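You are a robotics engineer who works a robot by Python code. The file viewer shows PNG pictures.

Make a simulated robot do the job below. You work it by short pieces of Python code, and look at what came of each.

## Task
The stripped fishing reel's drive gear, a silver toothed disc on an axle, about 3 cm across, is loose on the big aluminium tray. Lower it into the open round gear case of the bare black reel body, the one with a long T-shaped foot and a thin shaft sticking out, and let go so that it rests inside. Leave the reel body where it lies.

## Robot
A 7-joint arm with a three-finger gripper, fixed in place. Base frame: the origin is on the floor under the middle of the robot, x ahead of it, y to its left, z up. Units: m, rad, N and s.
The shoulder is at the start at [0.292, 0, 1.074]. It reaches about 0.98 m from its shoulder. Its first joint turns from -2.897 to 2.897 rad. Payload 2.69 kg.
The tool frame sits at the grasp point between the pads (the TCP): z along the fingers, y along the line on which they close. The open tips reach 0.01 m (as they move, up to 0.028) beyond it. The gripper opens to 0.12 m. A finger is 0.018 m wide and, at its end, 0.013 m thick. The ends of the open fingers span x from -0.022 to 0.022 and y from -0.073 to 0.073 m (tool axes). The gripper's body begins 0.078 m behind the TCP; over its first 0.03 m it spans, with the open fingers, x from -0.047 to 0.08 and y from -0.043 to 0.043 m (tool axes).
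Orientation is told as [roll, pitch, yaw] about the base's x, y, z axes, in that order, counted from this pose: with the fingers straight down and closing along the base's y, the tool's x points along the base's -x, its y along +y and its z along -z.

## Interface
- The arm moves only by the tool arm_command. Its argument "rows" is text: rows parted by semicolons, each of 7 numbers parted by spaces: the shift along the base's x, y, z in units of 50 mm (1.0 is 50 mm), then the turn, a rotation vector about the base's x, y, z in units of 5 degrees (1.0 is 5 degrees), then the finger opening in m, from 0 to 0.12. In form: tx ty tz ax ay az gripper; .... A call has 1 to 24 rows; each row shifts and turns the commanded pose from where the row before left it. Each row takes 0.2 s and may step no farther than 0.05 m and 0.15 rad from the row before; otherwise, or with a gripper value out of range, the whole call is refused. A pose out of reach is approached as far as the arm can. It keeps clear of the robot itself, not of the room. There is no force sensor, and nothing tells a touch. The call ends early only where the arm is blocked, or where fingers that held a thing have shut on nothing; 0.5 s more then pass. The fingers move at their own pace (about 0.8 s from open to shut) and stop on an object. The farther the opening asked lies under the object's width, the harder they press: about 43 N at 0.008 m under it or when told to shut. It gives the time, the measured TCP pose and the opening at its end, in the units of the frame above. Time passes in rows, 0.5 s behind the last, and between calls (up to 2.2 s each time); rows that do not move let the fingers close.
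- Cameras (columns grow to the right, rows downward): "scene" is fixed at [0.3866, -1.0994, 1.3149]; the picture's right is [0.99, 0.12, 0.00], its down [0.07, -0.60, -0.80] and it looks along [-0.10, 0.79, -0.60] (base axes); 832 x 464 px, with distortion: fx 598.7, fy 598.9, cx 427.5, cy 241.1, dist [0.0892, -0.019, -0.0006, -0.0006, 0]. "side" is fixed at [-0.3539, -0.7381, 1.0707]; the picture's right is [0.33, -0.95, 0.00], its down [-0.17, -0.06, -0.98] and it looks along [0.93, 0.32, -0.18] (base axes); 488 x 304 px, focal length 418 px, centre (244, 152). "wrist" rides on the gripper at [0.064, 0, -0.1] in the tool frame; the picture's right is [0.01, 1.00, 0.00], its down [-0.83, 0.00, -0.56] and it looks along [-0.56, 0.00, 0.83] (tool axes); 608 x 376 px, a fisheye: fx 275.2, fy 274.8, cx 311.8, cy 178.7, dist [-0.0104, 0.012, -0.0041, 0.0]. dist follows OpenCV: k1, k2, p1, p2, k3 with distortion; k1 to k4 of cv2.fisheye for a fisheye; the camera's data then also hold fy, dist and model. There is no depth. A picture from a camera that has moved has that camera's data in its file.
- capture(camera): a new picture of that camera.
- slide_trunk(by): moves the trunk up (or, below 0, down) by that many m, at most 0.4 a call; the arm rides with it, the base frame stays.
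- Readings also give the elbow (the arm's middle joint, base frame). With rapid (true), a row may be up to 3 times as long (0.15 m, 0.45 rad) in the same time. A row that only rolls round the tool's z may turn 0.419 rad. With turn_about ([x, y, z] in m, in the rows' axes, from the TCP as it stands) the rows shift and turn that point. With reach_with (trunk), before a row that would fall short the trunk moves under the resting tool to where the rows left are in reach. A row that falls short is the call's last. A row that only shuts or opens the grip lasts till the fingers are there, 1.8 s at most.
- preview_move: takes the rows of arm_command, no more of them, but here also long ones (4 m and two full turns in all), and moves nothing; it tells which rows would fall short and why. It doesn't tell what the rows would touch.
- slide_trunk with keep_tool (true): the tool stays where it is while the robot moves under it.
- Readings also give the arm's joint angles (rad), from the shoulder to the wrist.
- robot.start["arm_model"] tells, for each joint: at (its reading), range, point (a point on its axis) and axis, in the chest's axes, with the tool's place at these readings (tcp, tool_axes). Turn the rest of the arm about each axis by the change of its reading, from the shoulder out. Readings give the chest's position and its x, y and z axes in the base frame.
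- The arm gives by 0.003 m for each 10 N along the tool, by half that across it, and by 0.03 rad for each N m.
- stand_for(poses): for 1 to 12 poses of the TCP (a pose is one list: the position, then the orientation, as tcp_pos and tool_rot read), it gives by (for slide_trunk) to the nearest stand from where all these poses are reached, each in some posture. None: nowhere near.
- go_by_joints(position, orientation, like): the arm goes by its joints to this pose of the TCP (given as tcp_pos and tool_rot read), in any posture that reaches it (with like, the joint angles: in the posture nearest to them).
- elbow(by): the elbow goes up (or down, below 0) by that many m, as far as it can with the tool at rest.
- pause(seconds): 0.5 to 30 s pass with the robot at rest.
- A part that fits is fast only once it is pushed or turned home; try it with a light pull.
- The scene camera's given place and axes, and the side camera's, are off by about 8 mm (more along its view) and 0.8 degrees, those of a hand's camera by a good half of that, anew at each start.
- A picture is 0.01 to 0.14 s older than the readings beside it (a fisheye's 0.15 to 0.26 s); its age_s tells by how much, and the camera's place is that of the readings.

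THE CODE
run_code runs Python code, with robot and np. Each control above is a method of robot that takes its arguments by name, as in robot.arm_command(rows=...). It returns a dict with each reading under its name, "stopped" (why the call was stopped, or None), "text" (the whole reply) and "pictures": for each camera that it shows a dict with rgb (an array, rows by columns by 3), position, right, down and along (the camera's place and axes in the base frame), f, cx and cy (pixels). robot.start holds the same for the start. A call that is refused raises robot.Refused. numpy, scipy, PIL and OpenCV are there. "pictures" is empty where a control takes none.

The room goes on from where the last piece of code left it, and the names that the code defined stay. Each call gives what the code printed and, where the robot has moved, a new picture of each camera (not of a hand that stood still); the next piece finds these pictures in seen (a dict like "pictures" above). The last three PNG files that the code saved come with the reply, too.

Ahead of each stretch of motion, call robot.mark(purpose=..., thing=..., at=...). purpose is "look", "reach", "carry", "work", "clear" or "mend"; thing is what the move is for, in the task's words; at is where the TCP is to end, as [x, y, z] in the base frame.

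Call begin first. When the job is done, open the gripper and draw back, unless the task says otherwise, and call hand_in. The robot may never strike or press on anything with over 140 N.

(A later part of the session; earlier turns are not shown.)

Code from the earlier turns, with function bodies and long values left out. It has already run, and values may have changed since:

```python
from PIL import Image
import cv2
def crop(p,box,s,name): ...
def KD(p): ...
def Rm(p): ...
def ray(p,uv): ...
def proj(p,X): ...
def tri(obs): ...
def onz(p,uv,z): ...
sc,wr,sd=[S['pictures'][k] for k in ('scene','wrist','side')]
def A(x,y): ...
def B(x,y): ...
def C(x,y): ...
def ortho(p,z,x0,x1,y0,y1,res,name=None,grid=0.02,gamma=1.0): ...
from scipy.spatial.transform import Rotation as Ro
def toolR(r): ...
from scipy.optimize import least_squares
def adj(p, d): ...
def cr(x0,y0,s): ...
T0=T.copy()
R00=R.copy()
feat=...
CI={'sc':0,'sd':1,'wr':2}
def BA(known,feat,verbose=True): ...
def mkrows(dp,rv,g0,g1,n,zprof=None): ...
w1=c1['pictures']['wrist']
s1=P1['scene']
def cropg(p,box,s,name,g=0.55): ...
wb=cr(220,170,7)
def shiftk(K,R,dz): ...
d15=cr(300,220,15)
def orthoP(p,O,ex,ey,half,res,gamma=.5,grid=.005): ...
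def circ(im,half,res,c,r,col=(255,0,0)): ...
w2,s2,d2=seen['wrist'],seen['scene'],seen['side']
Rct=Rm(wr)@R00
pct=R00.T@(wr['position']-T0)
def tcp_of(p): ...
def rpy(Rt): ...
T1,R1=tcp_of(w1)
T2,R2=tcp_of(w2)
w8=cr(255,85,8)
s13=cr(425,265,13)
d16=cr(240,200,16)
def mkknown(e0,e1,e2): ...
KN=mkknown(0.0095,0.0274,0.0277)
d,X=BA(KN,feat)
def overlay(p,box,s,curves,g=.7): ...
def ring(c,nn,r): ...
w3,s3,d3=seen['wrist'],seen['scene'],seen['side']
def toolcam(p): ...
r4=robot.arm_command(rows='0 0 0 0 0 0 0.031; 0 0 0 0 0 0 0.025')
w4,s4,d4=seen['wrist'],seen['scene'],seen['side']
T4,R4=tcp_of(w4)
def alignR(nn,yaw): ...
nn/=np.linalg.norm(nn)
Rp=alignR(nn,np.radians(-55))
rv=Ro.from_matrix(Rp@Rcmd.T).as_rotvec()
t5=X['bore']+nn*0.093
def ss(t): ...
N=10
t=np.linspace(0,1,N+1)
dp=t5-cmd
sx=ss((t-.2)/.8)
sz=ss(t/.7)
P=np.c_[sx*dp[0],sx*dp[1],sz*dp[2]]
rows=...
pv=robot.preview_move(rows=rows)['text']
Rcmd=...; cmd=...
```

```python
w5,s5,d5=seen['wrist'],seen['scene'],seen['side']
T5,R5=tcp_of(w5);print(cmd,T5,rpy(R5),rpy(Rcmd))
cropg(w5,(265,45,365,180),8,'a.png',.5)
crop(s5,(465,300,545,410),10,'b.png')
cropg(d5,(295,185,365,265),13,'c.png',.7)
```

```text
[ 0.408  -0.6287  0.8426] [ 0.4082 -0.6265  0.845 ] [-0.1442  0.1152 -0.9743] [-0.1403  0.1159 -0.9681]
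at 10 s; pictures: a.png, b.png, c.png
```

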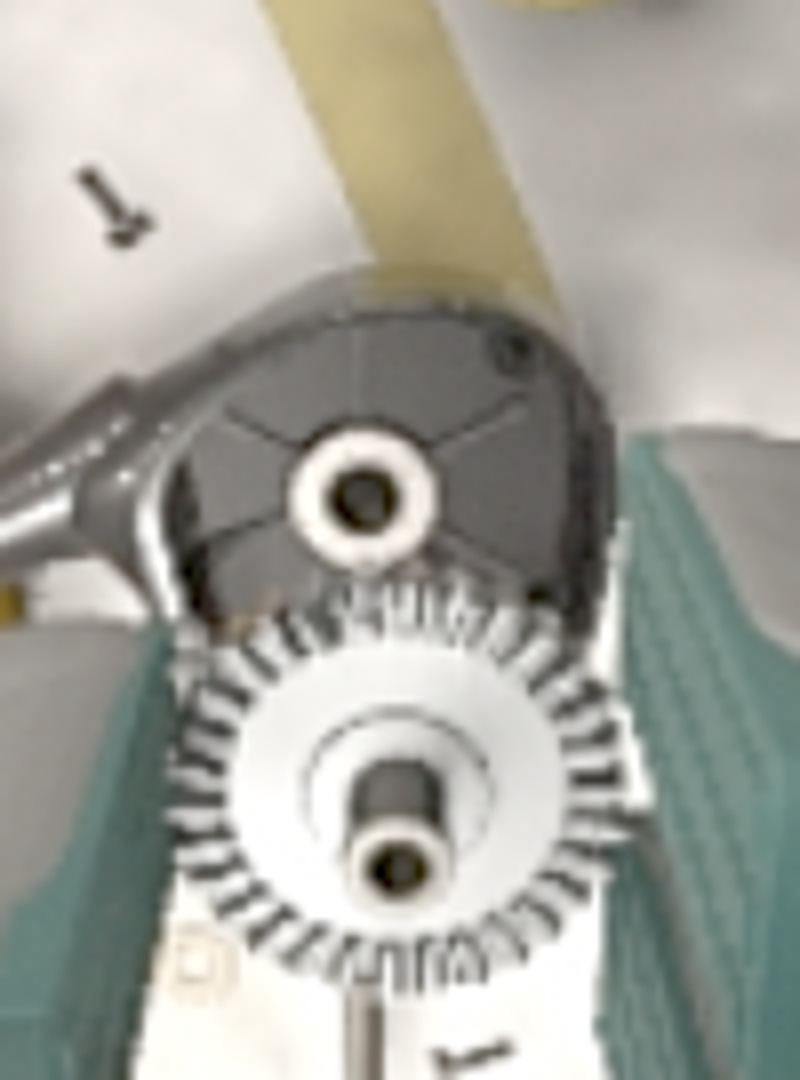

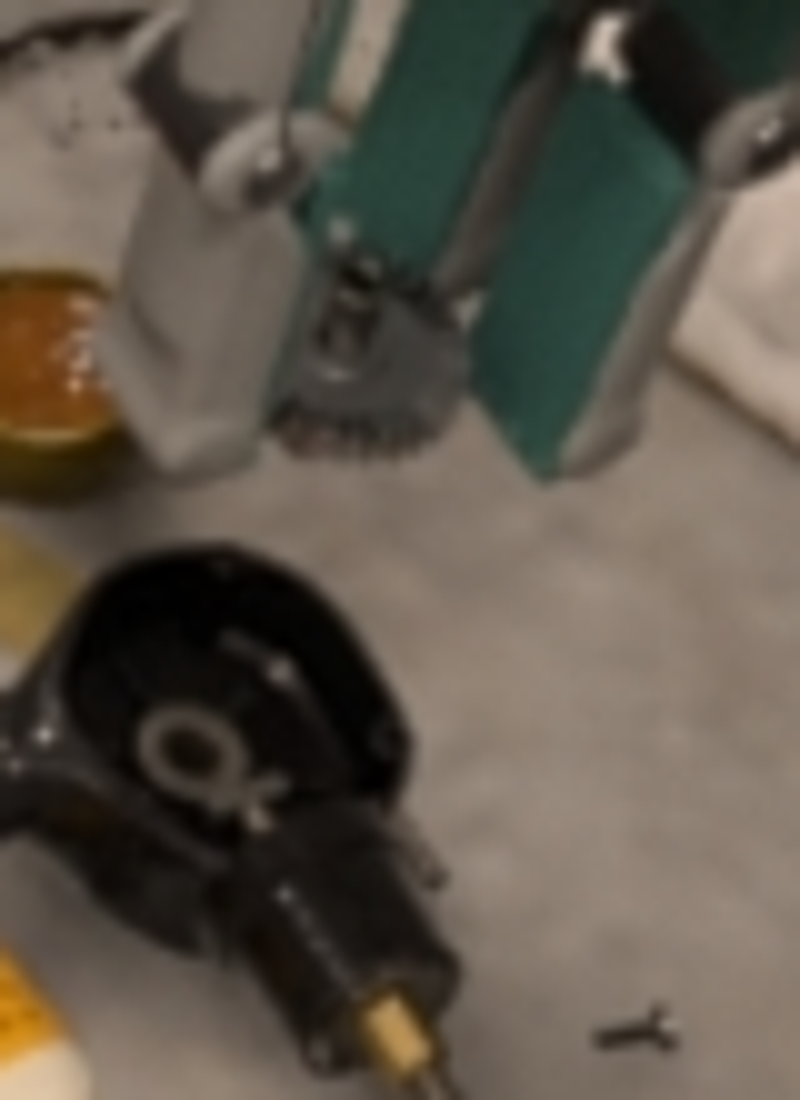

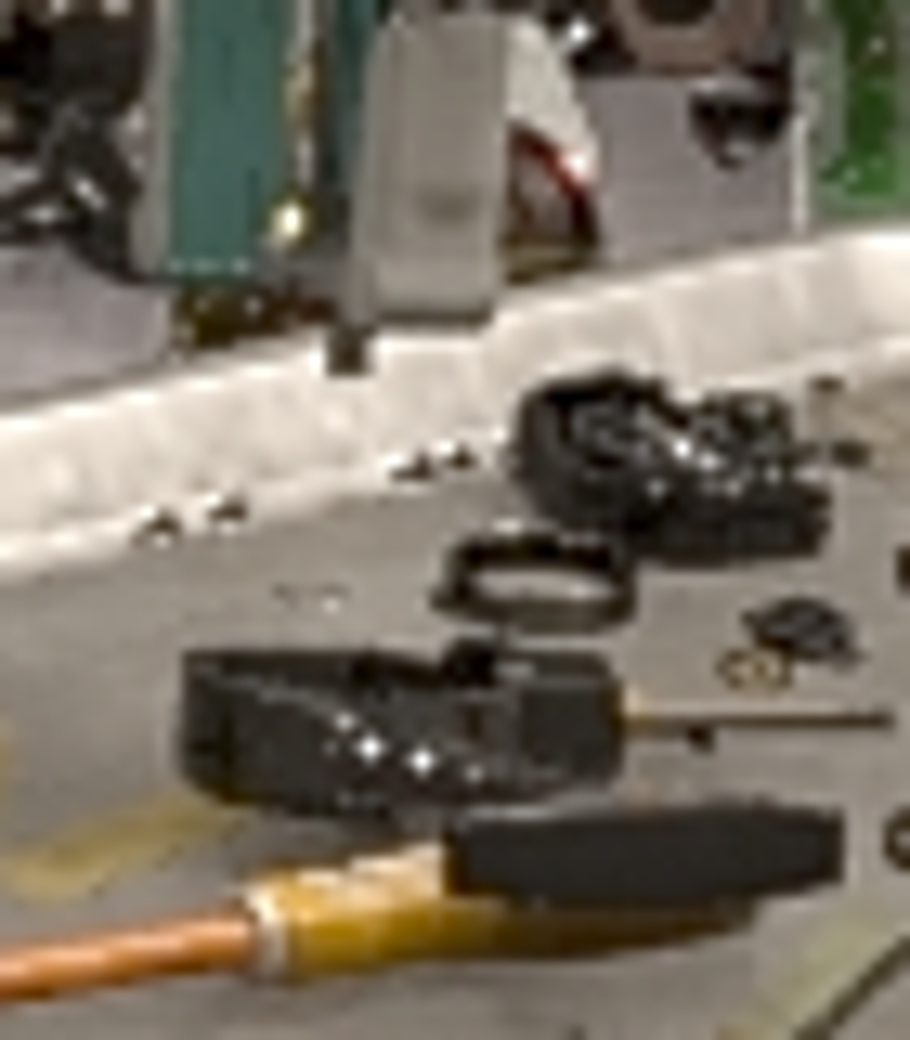

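```python
we=cr(265,45,8);s10=cr(465,300,10);d13=cr(295,185,13)
WP={0:wr,1:w1,2:w2,3:w3,5:w5}
idx={id(wr):0,id(w1):1,id(w2):2,id(w3):3,id(w5):5}
F={k:[(c,(idx[id(p)] if c=='wr' else None),uv) for c,p,uv in v] for k,v in feat.items() if not k.startswith('sp')}
F['disc'].append(('wr',3,w8(478,453)));F['gtop'].append(('wr',3,w8(478,525)))
F['bore'].append(('wr',5,we(364,499)));F['bossA'].append(('wr',5,we(511,353)));F['washer'].append(('wr',5,we(193,966)))
# tool-fixed known points: (cam, stop, tool xyz, uv)
TK=[]
for c,p,P_,uv in KN:
    k=0 if any(p is q for q in (sc,sd,wr)) else 1 if any(p is q for q in (s1,w1)) else 2
    Tk,Rk=[(T0,R00),(T1,R1),(T2,R2)][k];TK.append((c,k,Rk.T@(P_-Tk),uv))
TK+=[('sc',3,np.array((-.0215,.0179,.0278)),s13(762,722)),('sd',3,np.array((.0215,.0179,.0278)),d16(183,641)),('sd',3,np.array((0,-.0305,.0275)),d16(478,773)),
('sc',5,np.array((-.0215,.0144,.0279)),s10(540,488)),('sc',5,np.array((-.004,.0144,.0279)),s10(470,395)),('sd',5,np.array((.0215,.0144,.0279)),d13(165,282)),('sd',5,np.array((0,-.027,.0276)),d13(428,324))]
TF={'htop':[('wr',5,we(396,867)),('sc',5,s10(358,272))]}
def BA2(WP,F,TK,TF,verbose=True):
    st=sorted(WP);si={k:i for i,k in enumerate(st)};names=list(F);tn=list(TF)
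    base={k:tcp_of(WP[k]) for k in st}
    X0=np.array([tri([(adj(WP[k] if c=='wr' else {'sc':sc,'sd':sd}[c],d[CI[c]]),uv) for c,k,uv in F[n]])[0] for n in names])
    sig=np.array([.005,.005,.01,.009,.009,.009]*2+[.003,.003,.004,.005,.005,.005]+[.0005]*0)
    ps=np.array([.0005]*3+[.002]*3)
    wt=dict(wr);wt['position']=pct;wt['right'],wt['down'],wt['along']=Rct
    def unpack(v):
        dd=v[:18].reshape(3,6);pp=v[18:18+6*len(st)].reshape(-1,6);o=18+6*len(st)
        Xs=v[o:o+3*len(names)].reshape(-1,3);Ys=v[o+3*len(names):].reshape(-1,3)
        po={k:(base[k][0]+pp[si[k],:3],Ro.from_rotvec(pp[si[k],3:]).as_matrix()@base[k][1]) for k in st}
        cams={'sc':adj(sc,dd[0]),'sd':adj(sd,dd[1]),'wr':adj(wt,dd[2])}
        return dd,pp,Xs,Ys,po,cams
    def errs(v):
        dd,pp,Xs,Ys,po,cams=unpack(v);L={'sc':[],'sd':[],'wr':[]}
        for c,k,P,uv in TK: L[c].append((P if c=='wr' else po[k][0]+po[k][1]@P,uv,.8,'tk%d'%k))
        for n_,Y in zip(tn,Ys):
            for c,k,uv in TF[n_]: L[c].append((Y if c=='wr' else po[k][0]+po[k][1]@Y,uv,.5,n_))
        for n_,P in zip(names,Xs):
            for c,k,uv in F[n_]: L[c].append((po[k][1].T@(P-po[k][0]) if c=='wr' else P,uv,.2 if n_=='bore' else .45,n_+str(k)))
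        out=[]
        for c in L:
            e=proj(cams[c],np.array([a[0] for a in L[c]]))-np.array([a[1] for a in L[c]])
            out+=[(c,a[3],ee,a[2]) for a,ee in zip(L[c],e)]
        return out,pp
    def res(v):
        out,pp=errs(v);return np.concatenate([v[:18]/sig,(pp/ps).ravel()]+[e/s for _,_,e,s in out])
    v0=np.r_[d.ravel(),np.zeros(6*len(st)),X0.ravel(),np.tile([0,0,.015],len(tn))]
    s=least_squares(res,v0,x_scale=.003,loss='soft_l1',f_scale=2)
    dd,pp,Xs,Ys,po,cams=unpack(s.x)
    if verbose:
        print(dd);print(pp);print([(c,n_,np.round(e,1).tolist()) for c,n_,e,_ in errs(s.x)[0] if np.abs(e).max()>.8])
    return dd,po,dict(zip(names,Xs)),dict(zip(tn,Ys)),cams
dd,po,XW,YT,cams=BA2(WP,F,TK,TF)
for k in ('bore','bossA','bossB','shaft'): print(k,XW[k],po[5][1].T@(XW[k]-po[5][0]))
print(YT,XW['tape'],XW['washer'],XW['disc'],XW['gtop'],po[5][0],rpy(po[5][1]))
WT=cams['wr']
for z in (.0225,.0235,.0245):
    l=onz(WT,we(166,790),z);r=onz(WT,we(628,785),z);print(z,np.linalg.norm(l-r),(l+r)/2,(onz(WT,we(396,630),z)+onz(WT,we(398,936),z))/2,onz(WT,we(396,867),z-.0118))
print('axle tip in side',[(proj(cams['sd'],po[5][0]+po[5][1]@np.array([x,0,.040]))[0]+.5-[295,185])*13 for x in (-.001,0,.001)])
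crop(w5,(140,30,360,230),5,'a.png')
```

```text
[[ 0.0043  0.0062  0.0131 -0.0078 -0.009   0.0005]
 [-0.0053  0.0024  0.0136 -0.0161  0.0058  0.0107]
 [-0.0011  0.0036  0.      0.0013 -0.0025 -0.    ]]
[[-0.0005 -0.0001 -0.0002 -0.0004  0.0006  0.0006]
 [-0.     -0.0003  0.0001 -0.0006 -0.0002  0.0024]
 [ 0.0001 -0.0008  0.0015 -0.0034 -0.0006 -0.0062]
 [ 0.0009  0.0003  0.0003  0.0001 -0.0001 -0.0001]
 [-0.0004  0.0013 -0.0026  0.0023  0.0009 -0.0003]]
[('sc', 'tk2', [-0.3, -0.9]), ('sc', 'tk5', [-0.2, -1.0]), ('sc', 'tk5', [-1.9, -3.6]), ('sd', 'tk2', [1.1, -0.6]), ('sd', 'tk2', [1.0, -0.5]), ('sd', 'tk3', [1.3, -0.5]), ('sd', 'tk3', [1.3, 0.3]), ('sd', 'sdtipNone', [-1.1, -0.3]), ('wr', 'tk0', [-0.5, 0.9]), ('wr', 'tk2', [0.8, -0.2])]
bore [ 0.3912 -0.6284  0.7529] [-0.0039 -0.0025  0.0909]
bossA [ 0.3937 -0.6081  0.7623] [0.0125 0.0098 0.0815]
bossB [ 0.413  -0.6289  0.7584] [-0.0158  0.014   0.0815]
shaft [ 0.4419 -0.7015  0.7467] [-0.0929 -0.0022  0.0865]
{'htop': array([-0.0003, -0.0001,  0.0124])} [ 0.3511 -0.5948  0.7408] [ 0.4058 -0.6837  0.7412] [ 0.3595 -0.5313  0.7571] [ 0.3591 -0.5308  0.7688] [ 0.4078 -0.6252  0.8424] [-0.1437  0.1176 -0.9746]
0.0225 0.029122021107951927 [0.     0.     0.0225] [-0.0001  0.0001  0.0225] [ 0.0006 -0.0001  0.0107]
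0.0235 0.02935617136492023 [-0.0005  0.0001  0.0235] [-0.0006  0.0001  0.0235] [ 0.0001 -0.0001  0.0117]
0.0245 0.029590321621888536 [-0.001   0.0001  0.0245] [-0.0011  0.0001  0.0245] [-0.0005 -0.0001  0.0127]
axle tip in side [array([340.9303, 385.5162]), array([334.5791, 385.4216]), array([328.2232, 385.3268])]
at 10 s; pictures: a.png
```

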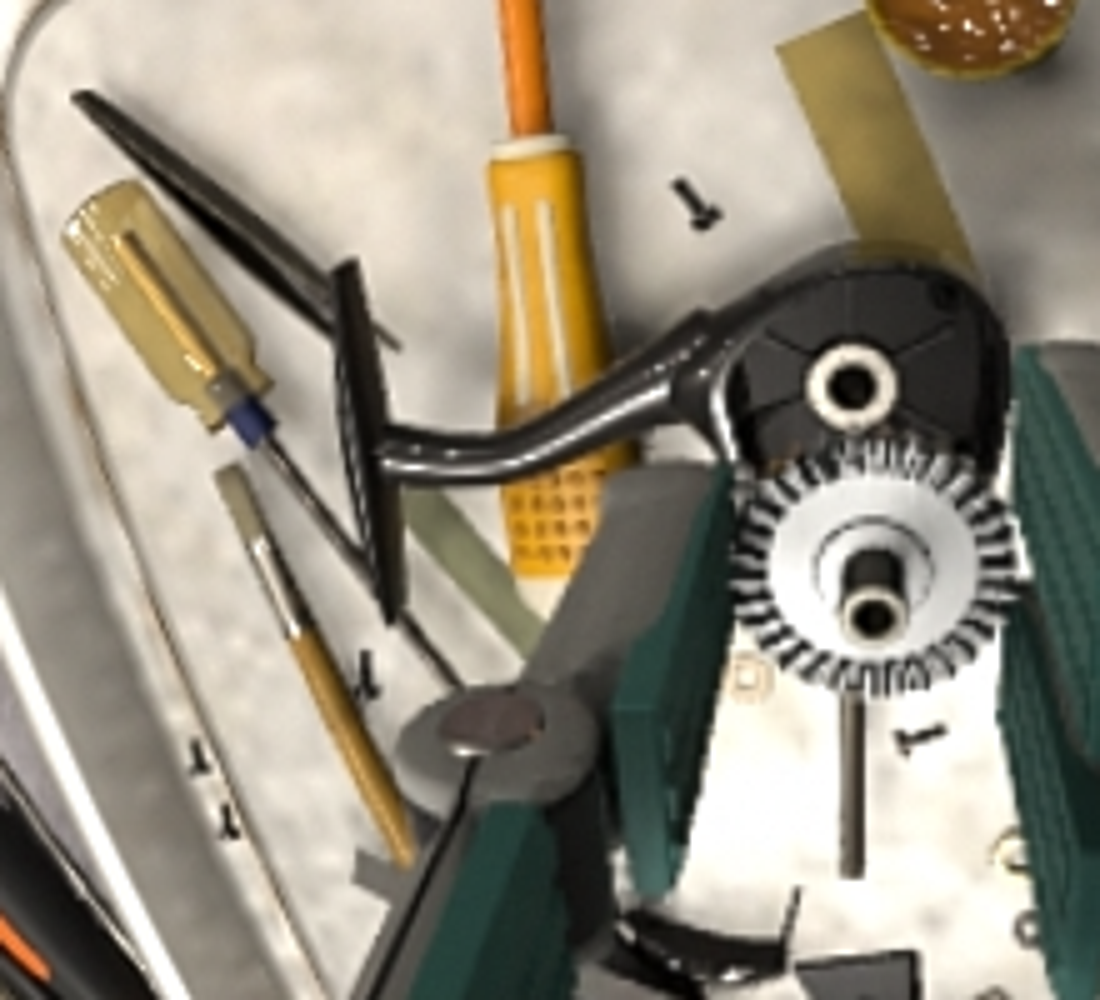

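```python
w5c=cr(140,30,5)
F['shaft'].append(('wr',5,w5c(851,876)));F['tape'].append(('wr',5,w5c(776,47)))
F['foot0']=[('sc',None,A(183,572)),('sd',None,d15(443,465)),('wr',5,w5c(346,263))]
F['foot1']=[('sc',None,A(318,825)),('sd',None,d15(897,452)),('wr',5,w5c(391,619))]
F['grease'].append(('wr',5,(334.0,24.3)))
TK=[a for a in TK if not(a[1]==5 and a[0]=='sc' and abs(a[2][0]+.004)<1e-6)]
import inspect
def BA3(WP,F,TK,TF,psig=(.0013,.004),verbose=True):
    st=sorted(WP);si={k:i for i,k in enumerate(st)};names=list(F);tn=list(TF)
    base={k:tcp_of(WP[k]) for k in st}
    X0=np.array([tri([(adj(WP[k] if c=='wr' else {'sc':sc,'sd':sd}[c],d[CI[c]]),uv) for c,k,uv in F[n]])[0] for n in names])
    sig=np.array([.005,.005,.01,.009,.009,.009]*2+[.003,.003,.004,.005,.005,.005])
    ps=np.array([psig[0]]*3+[psig[1]]*3)
    wt=dict(wr);wt['position']=pct;wt['right'],wt['down'],wt['along']=Rct
    def unpack(v):
        dd=v[:18].reshape(3,6);pp=v[18:18+6*len(st)].reshape(-1,6);o=18+6*len(st)
        Xs=v[o:o+3*len(names)].reshape(-1,3);Ys=v[o+3*len(names):].reshape(-1,3)
        po={k:(base[k][0]+pp[si[k],:3],Ro.from_rotvec(pp[si[k],3:]).as_matrix()@base[k][1]) for k in st}
        cams={'sc':adj(sc,dd[0]),'sd':adj(sd,dd[1]),'wr':adj(wt,dd[2])}
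        return dd,pp,Xs,Ys,po,cams
    def errs(v):
        dd,pp,Xs,Ys,po,cams=unpack(v);L={'sc':[],'sd':[],'wr':[]}
        for c,k,P,uv in TK: L[c].append((P if c=='wr' else po[k][0]+po[k][1]@P,uv,.7,'tk%d'%k))
        for n_,Y in zip(tn,Ys):
            for c,k,uv in TF[n_]: L[c].append((Y if c=='wr' else po[k][0]+po[k][1]@Y,uv,.5,n_))
        for n_,P in zip(names,Xs):
            for c,k,uv in F[n_]: L[c].append((po[k][1].T@(P-po[k][0]) if c=='wr' else P,uv,.15 if n_=='bore' else .4,n_+str(k)))
        out=[]
        for c in L:
            e=proj(cams[c],np.array([a[0] for a in L[c]]))-np.array([a[1] for a in L[c]])
            out+=[(c,a[3],ee,a[2]) for a,ee in zip(L[c],e)]
        return out,pp
    def res(v):
        out,pp=errs(v);return np.concatenate([v[:18]/sig,(pp/ps).ravel()]+[e/s for _,_,e,s in out])
    v0=np.r_[d.ravel(),np.zeros(6*len(st)),X0.ravel(),np.tile([0,0,.015],len(tn))]
    s=least_squares(res,v0,x_scale=.003,loss='soft_l1',f_scale=2)
    dd,pp,Xs,Ys,po,cams=unpack(s.x)
    if verbose:
        print(dd);print(pp);print([(c,n_,np.round(e,1).tolist()) for c,n_,e,_ in errs(s.x)[0] if np.abs(e).max()>.7])
    return dd,po,dict(zip(names,Xs)),dict(zip(tn,Ys)),cams
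dd,po,XW,YT,cams=BA3(WP,F,TK,TF)
for k in ('bore','bossA','bossB','shaft','foot0','foot1'): print(k,XW[k],po[5][1].T@(XW[k]-po[5][0]))
print(YT,XW['tape'],XW['washer'],XW['disc'],XW['gtop'],po[5][0],rpy(po[5][1]))
WT=cams['wr']
for z in (.0235,.0245):
    l=onz(WT,we(166,790),z);r=onz(WT,we(628,785),z);print(z,np.linalg.norm(l-r),(l+r)/2,onz(WT,we(396,867),z-.0118))
print('axle tip in side',[(proj(cams['sd'],po[5][0]+po[5][1]@np.array([x,0,.040]))[0]+.5-[295,185])*13 for x in (-.001,0,.001)])
print('gear axis before grasp, in tool3',po[3][1].T@(XW['disc']-po[3][0]),po[3][1].T@(XW['gtop']-po[3][0]))
crop(w5,(280,0,370,130),8,'a.png')
Tt,Rt=po[5]
cv=[(ring(Tt+Rt@(-.0005,0,.024),Rt[:,2],.0148),(255,0,0)),(ring(Tt+Rt@(-.0005,0,.040),Rt[:,2],.00325),(0,255,255)),(ring(Tt+Rt@(-.0005,0,.0122),Rt[:,2],.00325),(0,255,255)),(ring(XW['bore'],Rt[:,2],.007),(0,255,0))]
Image.fromarray(overlay(cams['sd'],(300,195,345,255),16,cv) if False else overlay({**cams['sd'],'rgb':d5['rgb']},(300,195,345,255),16,cv)).save('b.png')
Image.fromarray(overlay({**cams['sc'],'rgb':s5['rgb']},(470,315,530,390),14,cv)).save('c.png')
```

```text
[[ 0.0043  0.0079  0.0167 -0.0057 -0.009  -0.0019]
 [-0.0052  0.003   0.0163 -0.0156  0.0056  0.0091]
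 [-0.0015  0.0036  0.0003  0.0012  0.0001 -0.    ]]
[[-0.0006 -0.0011 -0.0008 -0.0029 -0.0003  0.0023]
 [-0.0001 -0.0005  0.0004 -0.0003  0.      0.002 ]
 [ 0.0003 -0.0007  0.002  -0.0044 -0.0004 -0.0095]
 [ 0.001   0.0004  0.0011  0.0002  0.0006 -0.0004]
 [-0.0009  0.0017 -0.0018  0.0035 -0.0009  0.0007]]
[('sc', 'tk2', [-0.1, -0.7]), ('sc', 'tk5', [-0.3, -1.4]), ('sd', 'tk2', [1.1, -0.6]), ('sd', 'tk2', [1.0, -0.5]), ('sd', 'tk3', [1.1, -0.7]), ('sd', 'tk3', [1.2, 0.2]), ('sd', 'greaseNone', [-0.1, 0.8]), ('sd', 'sdtipNone', [-1.1, -0.3]), ('wr', 'tk0', [-0.3, 0.9])]
bore [ 0.3911 -0.6279  0.7537] [-0.004  -0.0024  0.0908]
bossA [ 0.3935 -0.6076  0.7632] [0.0124 0.0098 0.0814]
bossB [ 0.4128 -0.6285  0.7592] [-0.016   0.014   0.0815]
shaft [ 0.4414 -0.7006  0.7476] [-0.0925 -0.0022  0.0865]
foot0 [ 0.32   -0.6513  0.7701] [ 0.0184 -0.0756  0.0873]
foot1 [ 0.3518 -0.6995  0.7648] [-0.0396 -0.0766  0.0859]
{'htop': array([-0.0005, -0.0001,  0.0128])} [ 0.3511 -0.5945  0.7416] [ 0.4057 -0.6829  0.742 ] [ 0.3596 -0.5313  0.7578] [ 0.3593 -0.5307  0.7694] [ 0.4073 -0.6248  0.8432] [-0.1415  0.1176 -0.9733]
0.0235 0.029308582867091825 [-0.0005  0.0001  0.0235] [ 0.0001 -0.0001  0.0117]
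0.0245 0.029542753253318406 [-0.001   0.0001  0.0245] [-0.0005 -0.0001  0.0127]
axle tip in side [array([339.8076, 384.7846]), array([333.4332, 384.6807]), array([327.0541, 384.5767])]
gear axis before grasp, in tool3 [0.     0.0001 0.0245] [0.0008 0.0001 0.0128]
at 10 s; pictures: a.png, b.png, c.png
```

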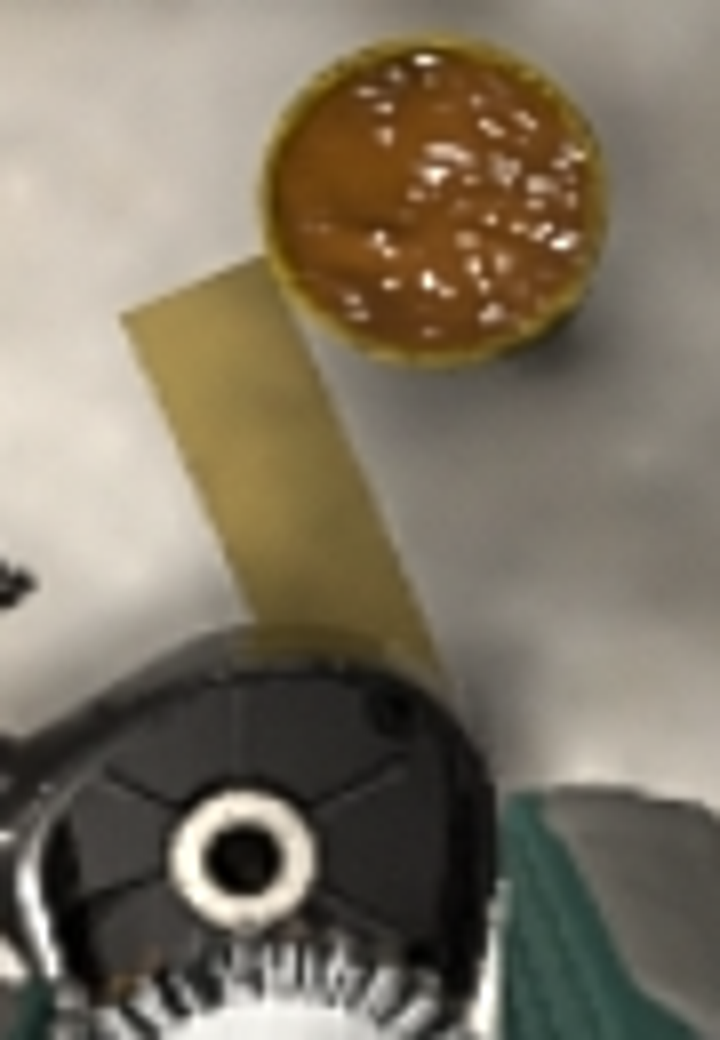

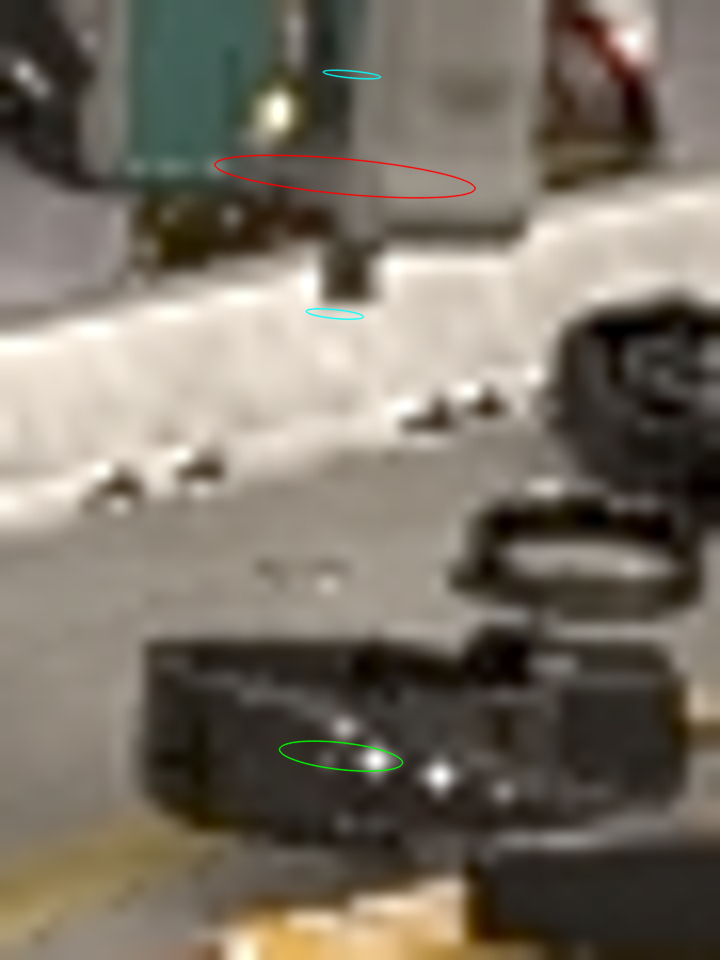

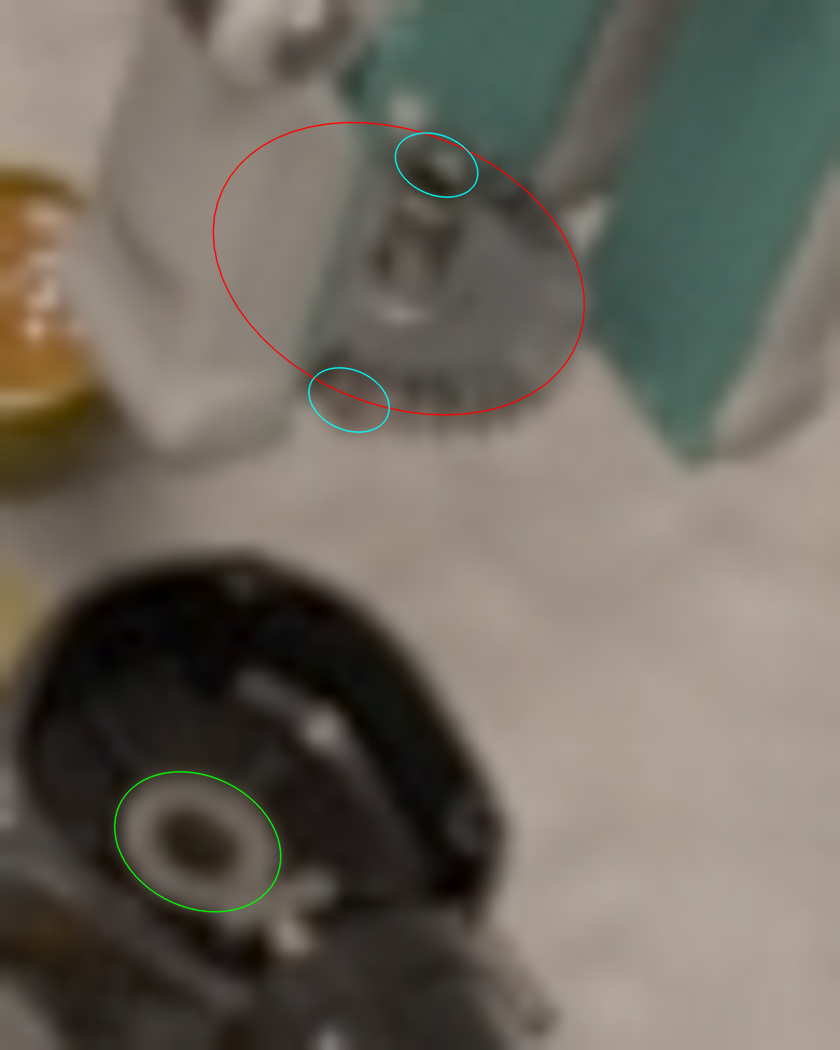

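```python
dp=po[5][1]@np.array([-0.0028,-0.0023,0.047])
r6=robot.arm_command(rows=mkrows(dp,[0,0,0],0.025,0.025,7));cmd=cmd+dp
print(r6['text'])
```

```text
time_s: 11.4
tcp_pos: [0.3972, -0.6313, 0.7998]
tool_rot: [-0.144, 0.116, -0.971]
opening: 0.0288
joint angles: [1.192, 1.082, -0.274, 1.218, 0.084, 0.915, -0.421]
elbow: [0.4166, -0.3414, 1.2263]
joints allow a turn about the tool's z of: [3.84, -3.142]
trunk travel left (down, up): [-0.371, 0.215]
chest position: [0.2921, -0.0019, 1.0726]
chest axes: [[1.0, 0.0, -0.0008], [0.0, 1.0, 0.0012], [0.0008, -0.0012, 1.0]]
at 11 s; pictures: scene, wrist, side
```

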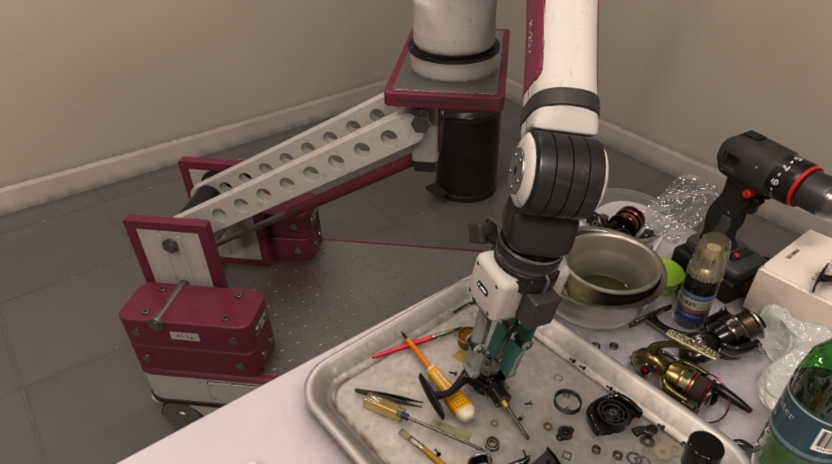

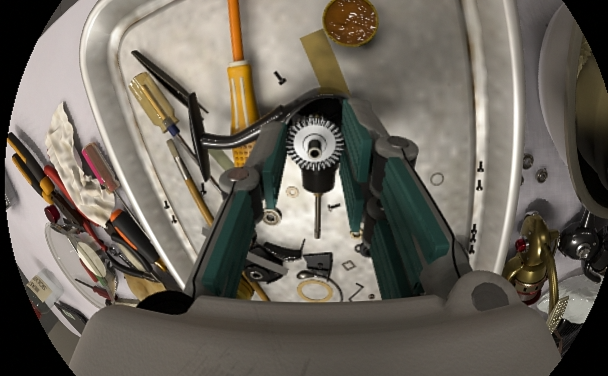

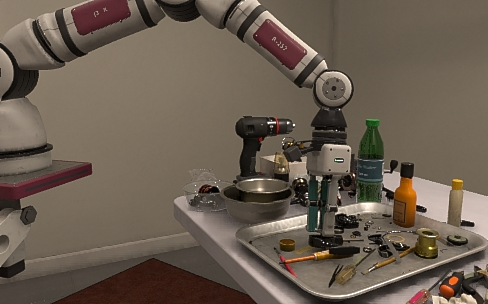

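```python
w6,s6,d6=seen['wrist'],seen['scene'],seen['side']
T6,R6=tcp_of(w6);print(cmd,T6,rpy(R6),rpy(Rcmd))
cropg(w6,(150,0,390,270),4.5,'a.png',.7)
cropg(s6,(450,320,540,445),9,'b.png',.7)
cropg(w6,(260,90,370,200),9,'c.png',.55)
```

```text
[ 0.3991 -0.6316  0.7964] [ 0.3979 -0.6311  0.7987] [-0.1459  0.1132 -0.9735] [-0.1403  0.1159 -0.9681]
at 11 s; pictures: a.png, b.png, c.png
```

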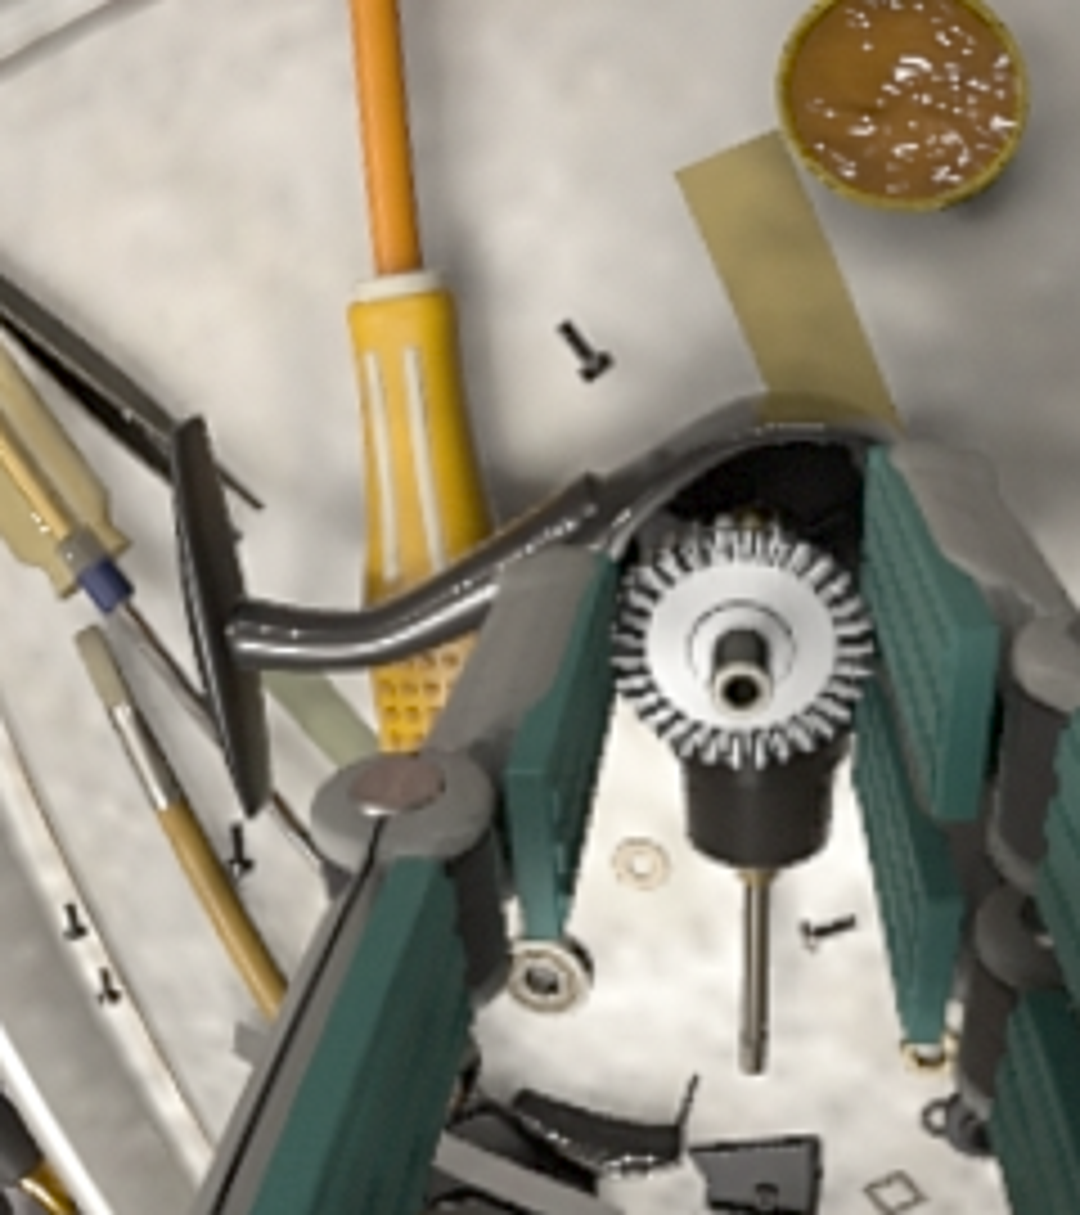

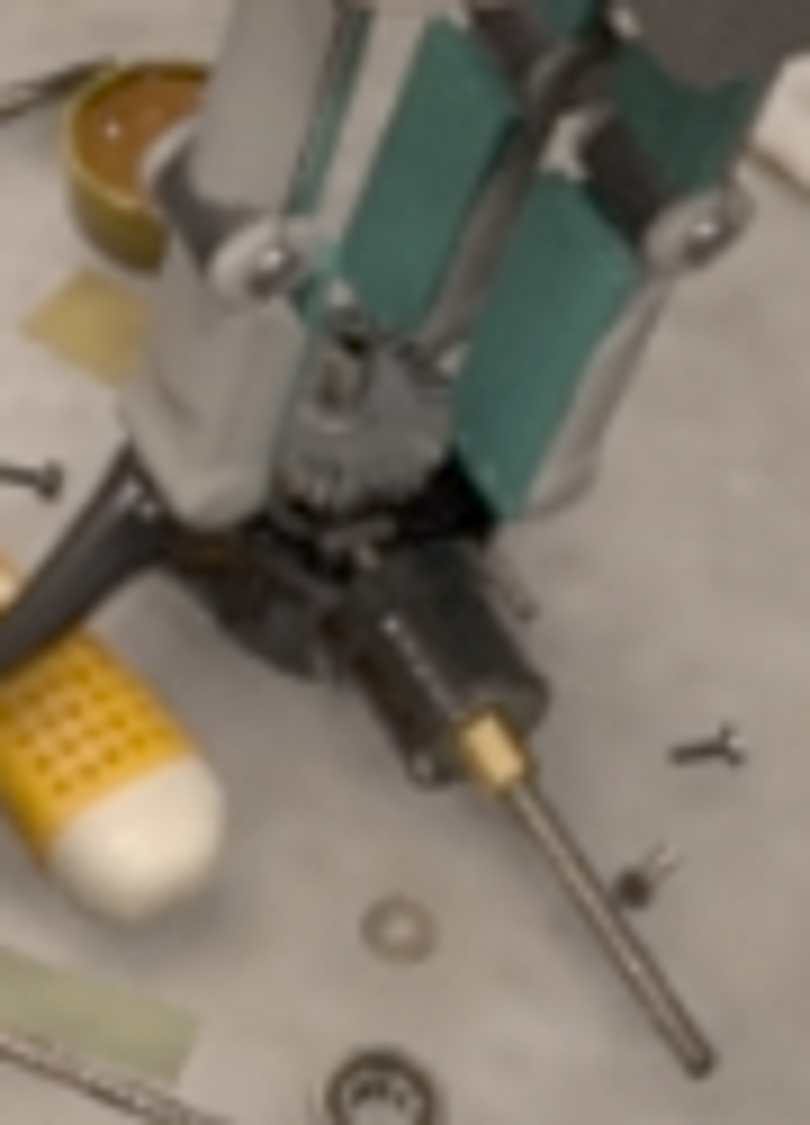

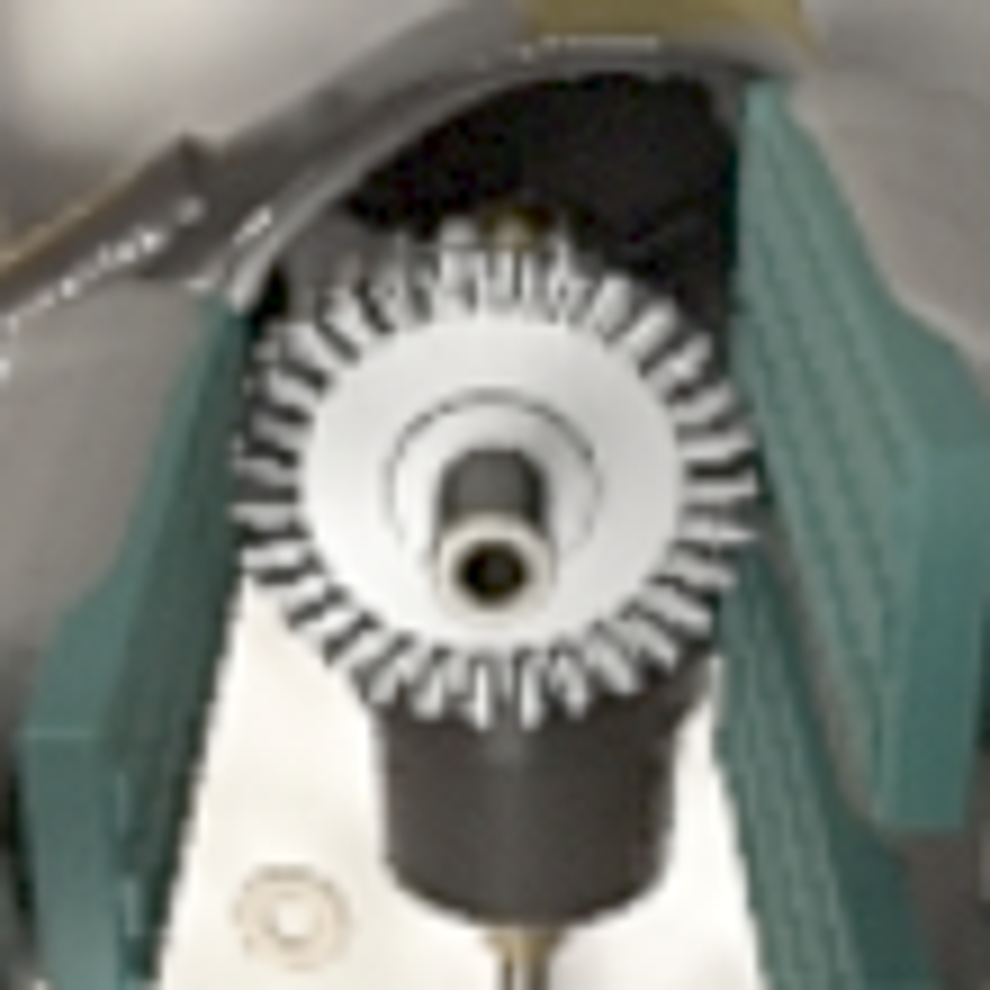

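```python
wf=cr(150,0,4.5);s9b=cr(450,320,9);wg=cr(260,90,9)
WP[6]=w6
F['grease'][-1]=('wr',5,cr(280,0,8)(432,199))
F['grease'].append(('wr',6,wf(902,88)));F['tape'].append(('wr',6,wf(675,173)));F['washer'].append(('wr',6,wg(292,916)));F['shaft'].append(('wr',6,wf(752,1071)))
F['foot0'].append(('wr',6,wf(189,424)));F['foot1'].append(('wr',6,wf(254,812)));F['bearing'].append(('wr',6,wf(546,981)))
F['screwA']=[('wr',5,w5c(707,218)),('wr',6,wf(596,367)),('sc',None,A(394,560)),('wr',1,wb(318,124))]
F['tweez']=[('wr',5,w5c(399,349)),('wr',6,wf(262,505))]
F['screwB']=[('wr',5,w5c(200,765)),('wr',6,wf(74,928))]
F['screwC']=[('wr',5,w5c(230,830)),('wr',6,wf(110,995))]
F['screwD']=[('wr',5,w5c(941,733)),('wr',6,wf(853,922)),('sc',None,s9b(675,754))]
F['knob']=[('wr',5,we(123,376)),('wr',6,wg(188,135))]
TK+=[('sc',6,np.array((-.0215,.0144,.0279)),s9b(505,528))]
TF['htop']+=[('sc',6,s9b(350,335))]
dd,po,XW,YT,cams=BA3(WP,F,TK,TF)
for k in ('bore','bossA','bossB','shaft','foot0','foot1'): print(k,XW[k],po[5][1].T@(XW[k]-po[5][0]),po[6][1].T@(XW[k]-po[6][0]))
print(YT,po[6][0],rpy(po[6][1]))
Tt,Rt=po[6];b=Rt.T@(XW['bore']-Tt)
cv=[(ring(b,[0,0,1],.007),(0,255,0)),(ring(b,[0,0,1],.0036),(0,255,0)),(ring(np.array([-.0009,.0001,b[2]]),[0,0,1],.00325),(255,0,0)),(ring(b-[0,0,.0094],[0,0,1],.017),(255,255,0))]
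Image.fromarray(overlay({**cams['wr'],'rgb':w6['rgb']},(270,80,360,190),10,cv,.55)).save('a.png')
cv=[(ring(Tt+Rt@(-.0005,0,.024),Rt[:,2],.0148),(255,0,0)),(ring(Tt+Rt@(-.0009,0,.0395),Rt[:,2],.00325),(0,255,255)),(ring(XW['bore'],Rt[:,2],.007),(0,255,0))]
Image.fromarray(overlay({**cams['sc'],'rgb':s6['rgb']},(460,340,520,400),16,cv)).save('b.png')
Image.fromarray(overlay({**cams['sd'],'rgb':d6['rgb']},(295,210,355,260),16,cv,.55)).save('c.png')
```

```text
[[ 0.0053  0.0088  0.0182 -0.0051 -0.0102 -0.0018]
 [-0.0048  0.0028  0.0174 -0.0163  0.0053  0.0084]
 [-0.0016  0.0036  0.0002  0.0018  0.0007  0.0001]]
[[-0.0003 -0.0014 -0.0013 -0.0035 -0.0005  0.0025]
 [-0.0001 -0.0007  0.0001 -0.0002 -0.      0.0026]
 [ 0.0003 -0.0009  0.0018 -0.0048  0.0001 -0.0086]
 [ 0.001   0.0003  0.0011  0.0002  0.0006 -0.0004]
 [-0.0007  0.0017 -0.0024  0.0027  0.0006  0.0008]
 [-0.0006  0.0008  0.0012  0.0021 -0.0021 -0.0015]]
[('sc', 'tk5', [-0.2, -1.1]), ('sc', 'tk6', [0.4, -1.7]), ('sc', 'screwDNone', [-3.1, 0.3]), ('sd', 'tk2', [1.1, -0.6]), ('sd', 'tk2', [1.0, -0.5]), ('sd', 'tk3', [1.1, -0.7]), ('sd', 'tk3', [1.1, 0.2]), ('sd', 'tk5', [0.2, 0.7]), ('sd', 'greaseNone', [-0.1, 0.9]), ('sd', 'sdtipNone', [-1.1, -0.3]), ('wr', 'tk0', [-0.4, 0.9]), ('wr', 'tk2', [0.7, -0.2]), ('wr', 'screwD5', [0.1, -0.9]), ('wr', 'screwD6', [0.4, 1.7])]
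bore [ 0.3911 -0.6279  0.7536] [-0.0038 -0.0024  0.0904] [0.0003 0.0029 0.0467]
bossA [ 0.3936 -0.6076  0.7631] [0.0125 0.0098 0.081 ] [0.0166 0.0151 0.0373]
bossB [ 0.4128 -0.6285  0.7591] [-0.0158  0.014   0.081 ] [-0.0117  0.0193  0.0374]
shaft [ 0.4414 -0.7004  0.7475] [-0.0922 -0.0022  0.086 ] [-0.0881  0.0032  0.0427]
foot0 [ 0.3202 -0.6512  0.7699] [ 0.0185 -0.0754  0.0871] [ 0.0225 -0.0702  0.0433]
foot1 [ 0.3522 -0.6996  0.7648] [-0.0396 -0.0764  0.0854] [-0.0357 -0.071   0.0419]
{'htop': array([-0.0004, -0.0002,  0.0127])} [ 0.3974 -0.6304  0.8   ] [-0.1429  0.1138 -0.9747]
at 11 s; pictures: a.png, b.png, c.png
```

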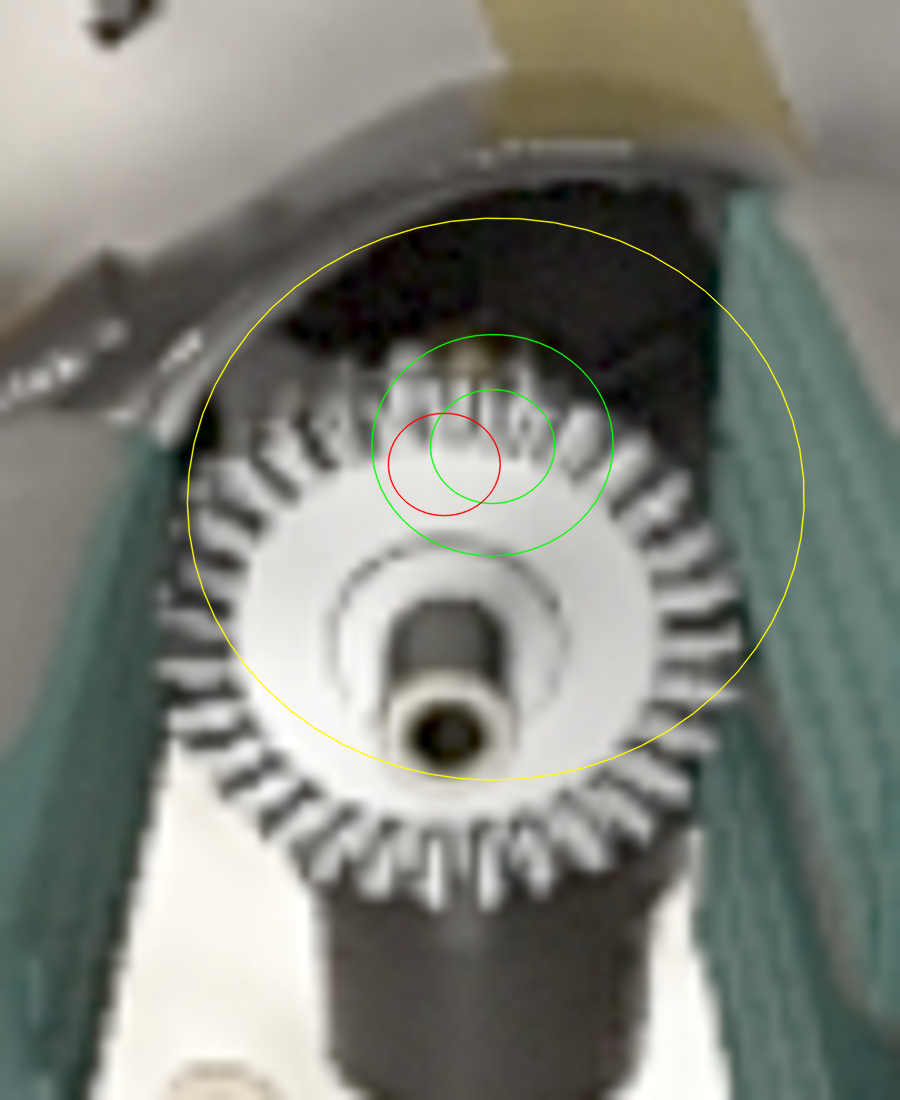

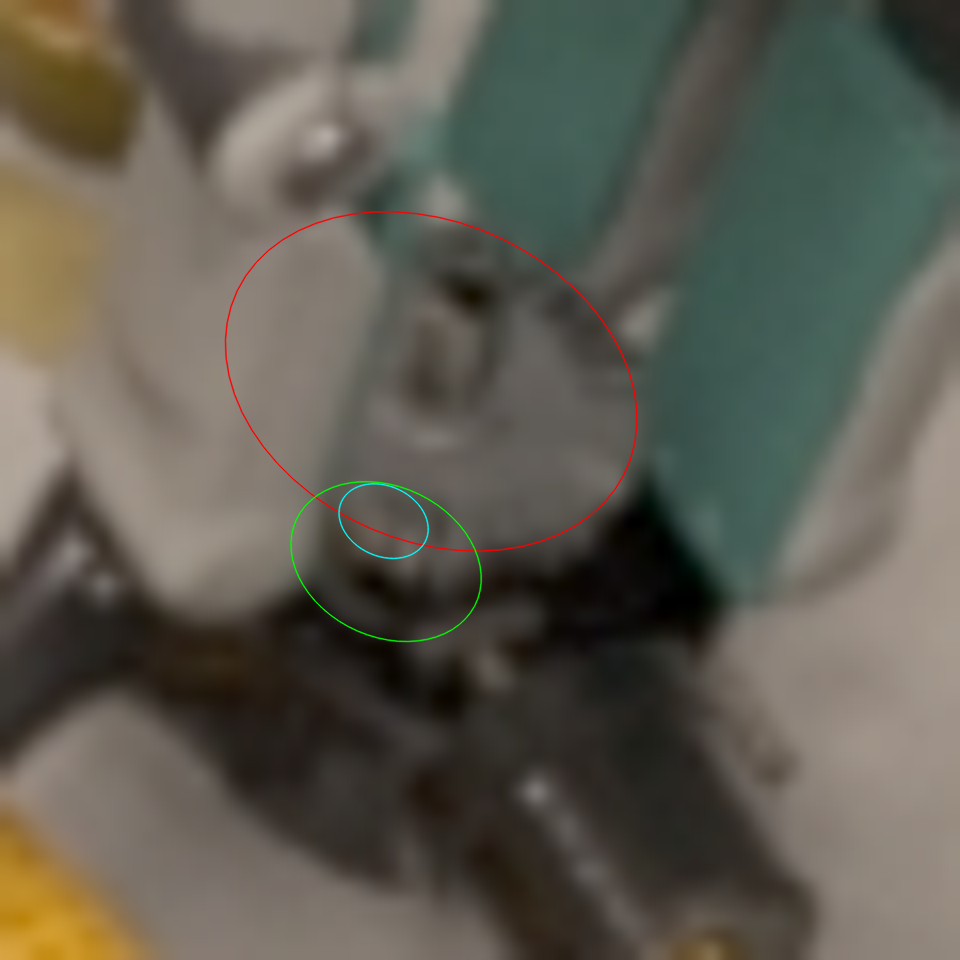

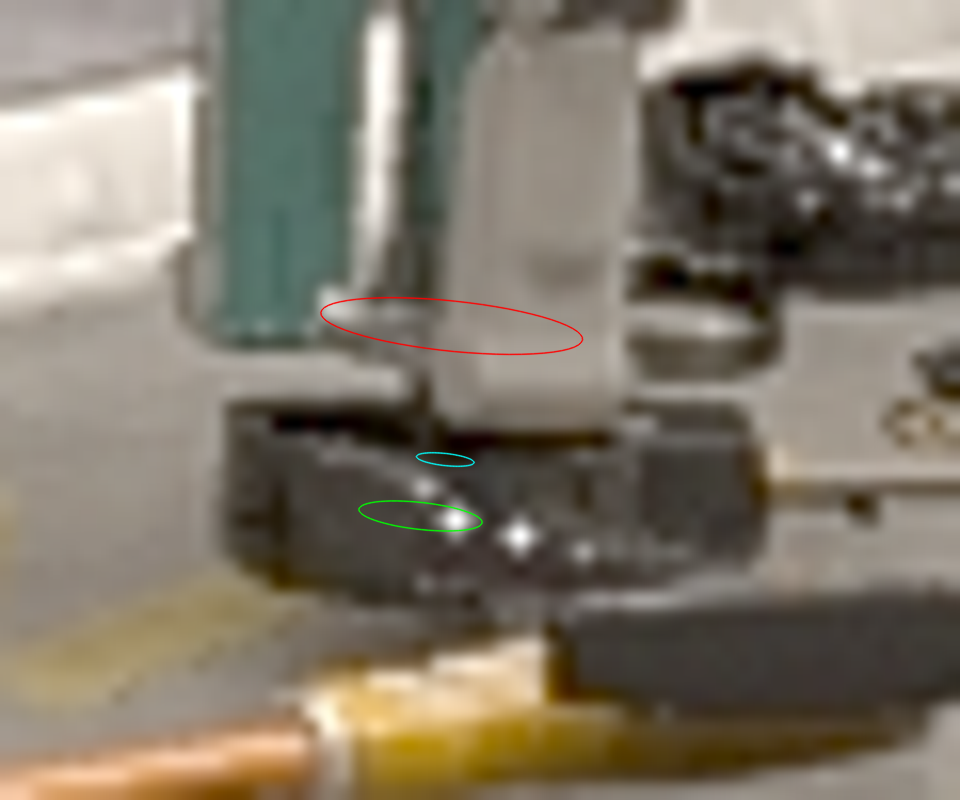

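```python
def cap():
    return [robot.capture(camera=c)['pictures'][c] for c in ('wrist','scene','side')]
w6b,s6b,d6b=cap()
print(tcp_of(w6b)[0],T6)
def gray(p): return cv2.cvtColor(np.asarray(p['rgb']).astype(np.uint8),cv2.COLOR_RGB2GRAY)
def track(pa,pb,uvs,guess=None,win=15):
    a=np.float32(uvs).reshape(-1,1,2);g=a.copy() if guess is None else np.float32(guess).reshape(-1,1,2)
    b,st,e=cv2.calcOpticalFlowPyrLK(gray(pa),gray(pb),a,g,winSize=(win,win),maxLevel=1,flags=cv2.OPTFLOW_USE_INITIAL_FLOW,criteria=(3,50,.001))
    return b.reshape(-1,2),e.ravel()
n6=[k for k in F if any(c=='wr' and s==6 for c,s,uv in F[k])]
uv6=np.array([[uv for c,s,uv in F[k] if c=='wr' and s==6][0] for k in n6])
b,e=track(w6,w6b,uv6);print(dict(zip(n6,np.round(b-uv6,2).tolist())))
q=np.array([s9b(262,262),s9b(700,230),(484,288)]);print(track(s6,s6b,q)[0]-q)
```

```text
[ 0.3979 -0.6311  0.7987] [ 0.3979 -0.6311  0.7987]
{'grease': [0.01, 0.0], 'shaft': [-0.0, 0.17], 'bearing': [0.07, 0.06], 'washer': [-0.15, -0.05], 'tape': [-0.85, -0.37], 'foot0': [0.1, -0.21], 'foot1': [0.01, 0.07], 'screwA': [-0.03, 0.03], 'tweez': [0.3, 0.26], 'screwB': [0.03, -0.01], 'screwC': [0.03, -0.02], 'screwD': [-0.1, 0.02], 'knob': [-0.09, -0.29]}
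[[-0.0001  0.0047]
 [-0.0126  0.006 ]
 [ 0.0018 -0.0024]]
at 11 s; pictures: none, as the robot has not moved
```

```python
F.pop('screwD')
dp=po[6][1]@np.array([0.0009,0.0022,0.003])
r7=robot.arm_command(rows=mkrows(dp,[0,0,0],0.025,0.025,4));cmd=cmd+dp
print(r7['text'])
```

```text
time_s: 12.6
tcp_pos: [0.3987, -0.6301, 0.7935]
tool_rot: [-0.144, 0.116, -0.971]
opening: 0.0288
joint angles: [1.192, 1.086, -0.274, 1.223, 0.086, 0.906, -0.419]
elbow: [0.415, -0.344, 1.2244]
joints allow a turn about the tool's z of: [3.84, -3.142]
trunk travel left (down, up): [-0.371, 0.215]
chest position: [0.2921, -0.0019, 1.0726]
chest axes: [[1.0, 0.0, -0.0008], [0.0, 1.0, 0.0011], [0.0008, -0.0011, 1.0]]
at 13 s; pictures: scene, wrist, side
```

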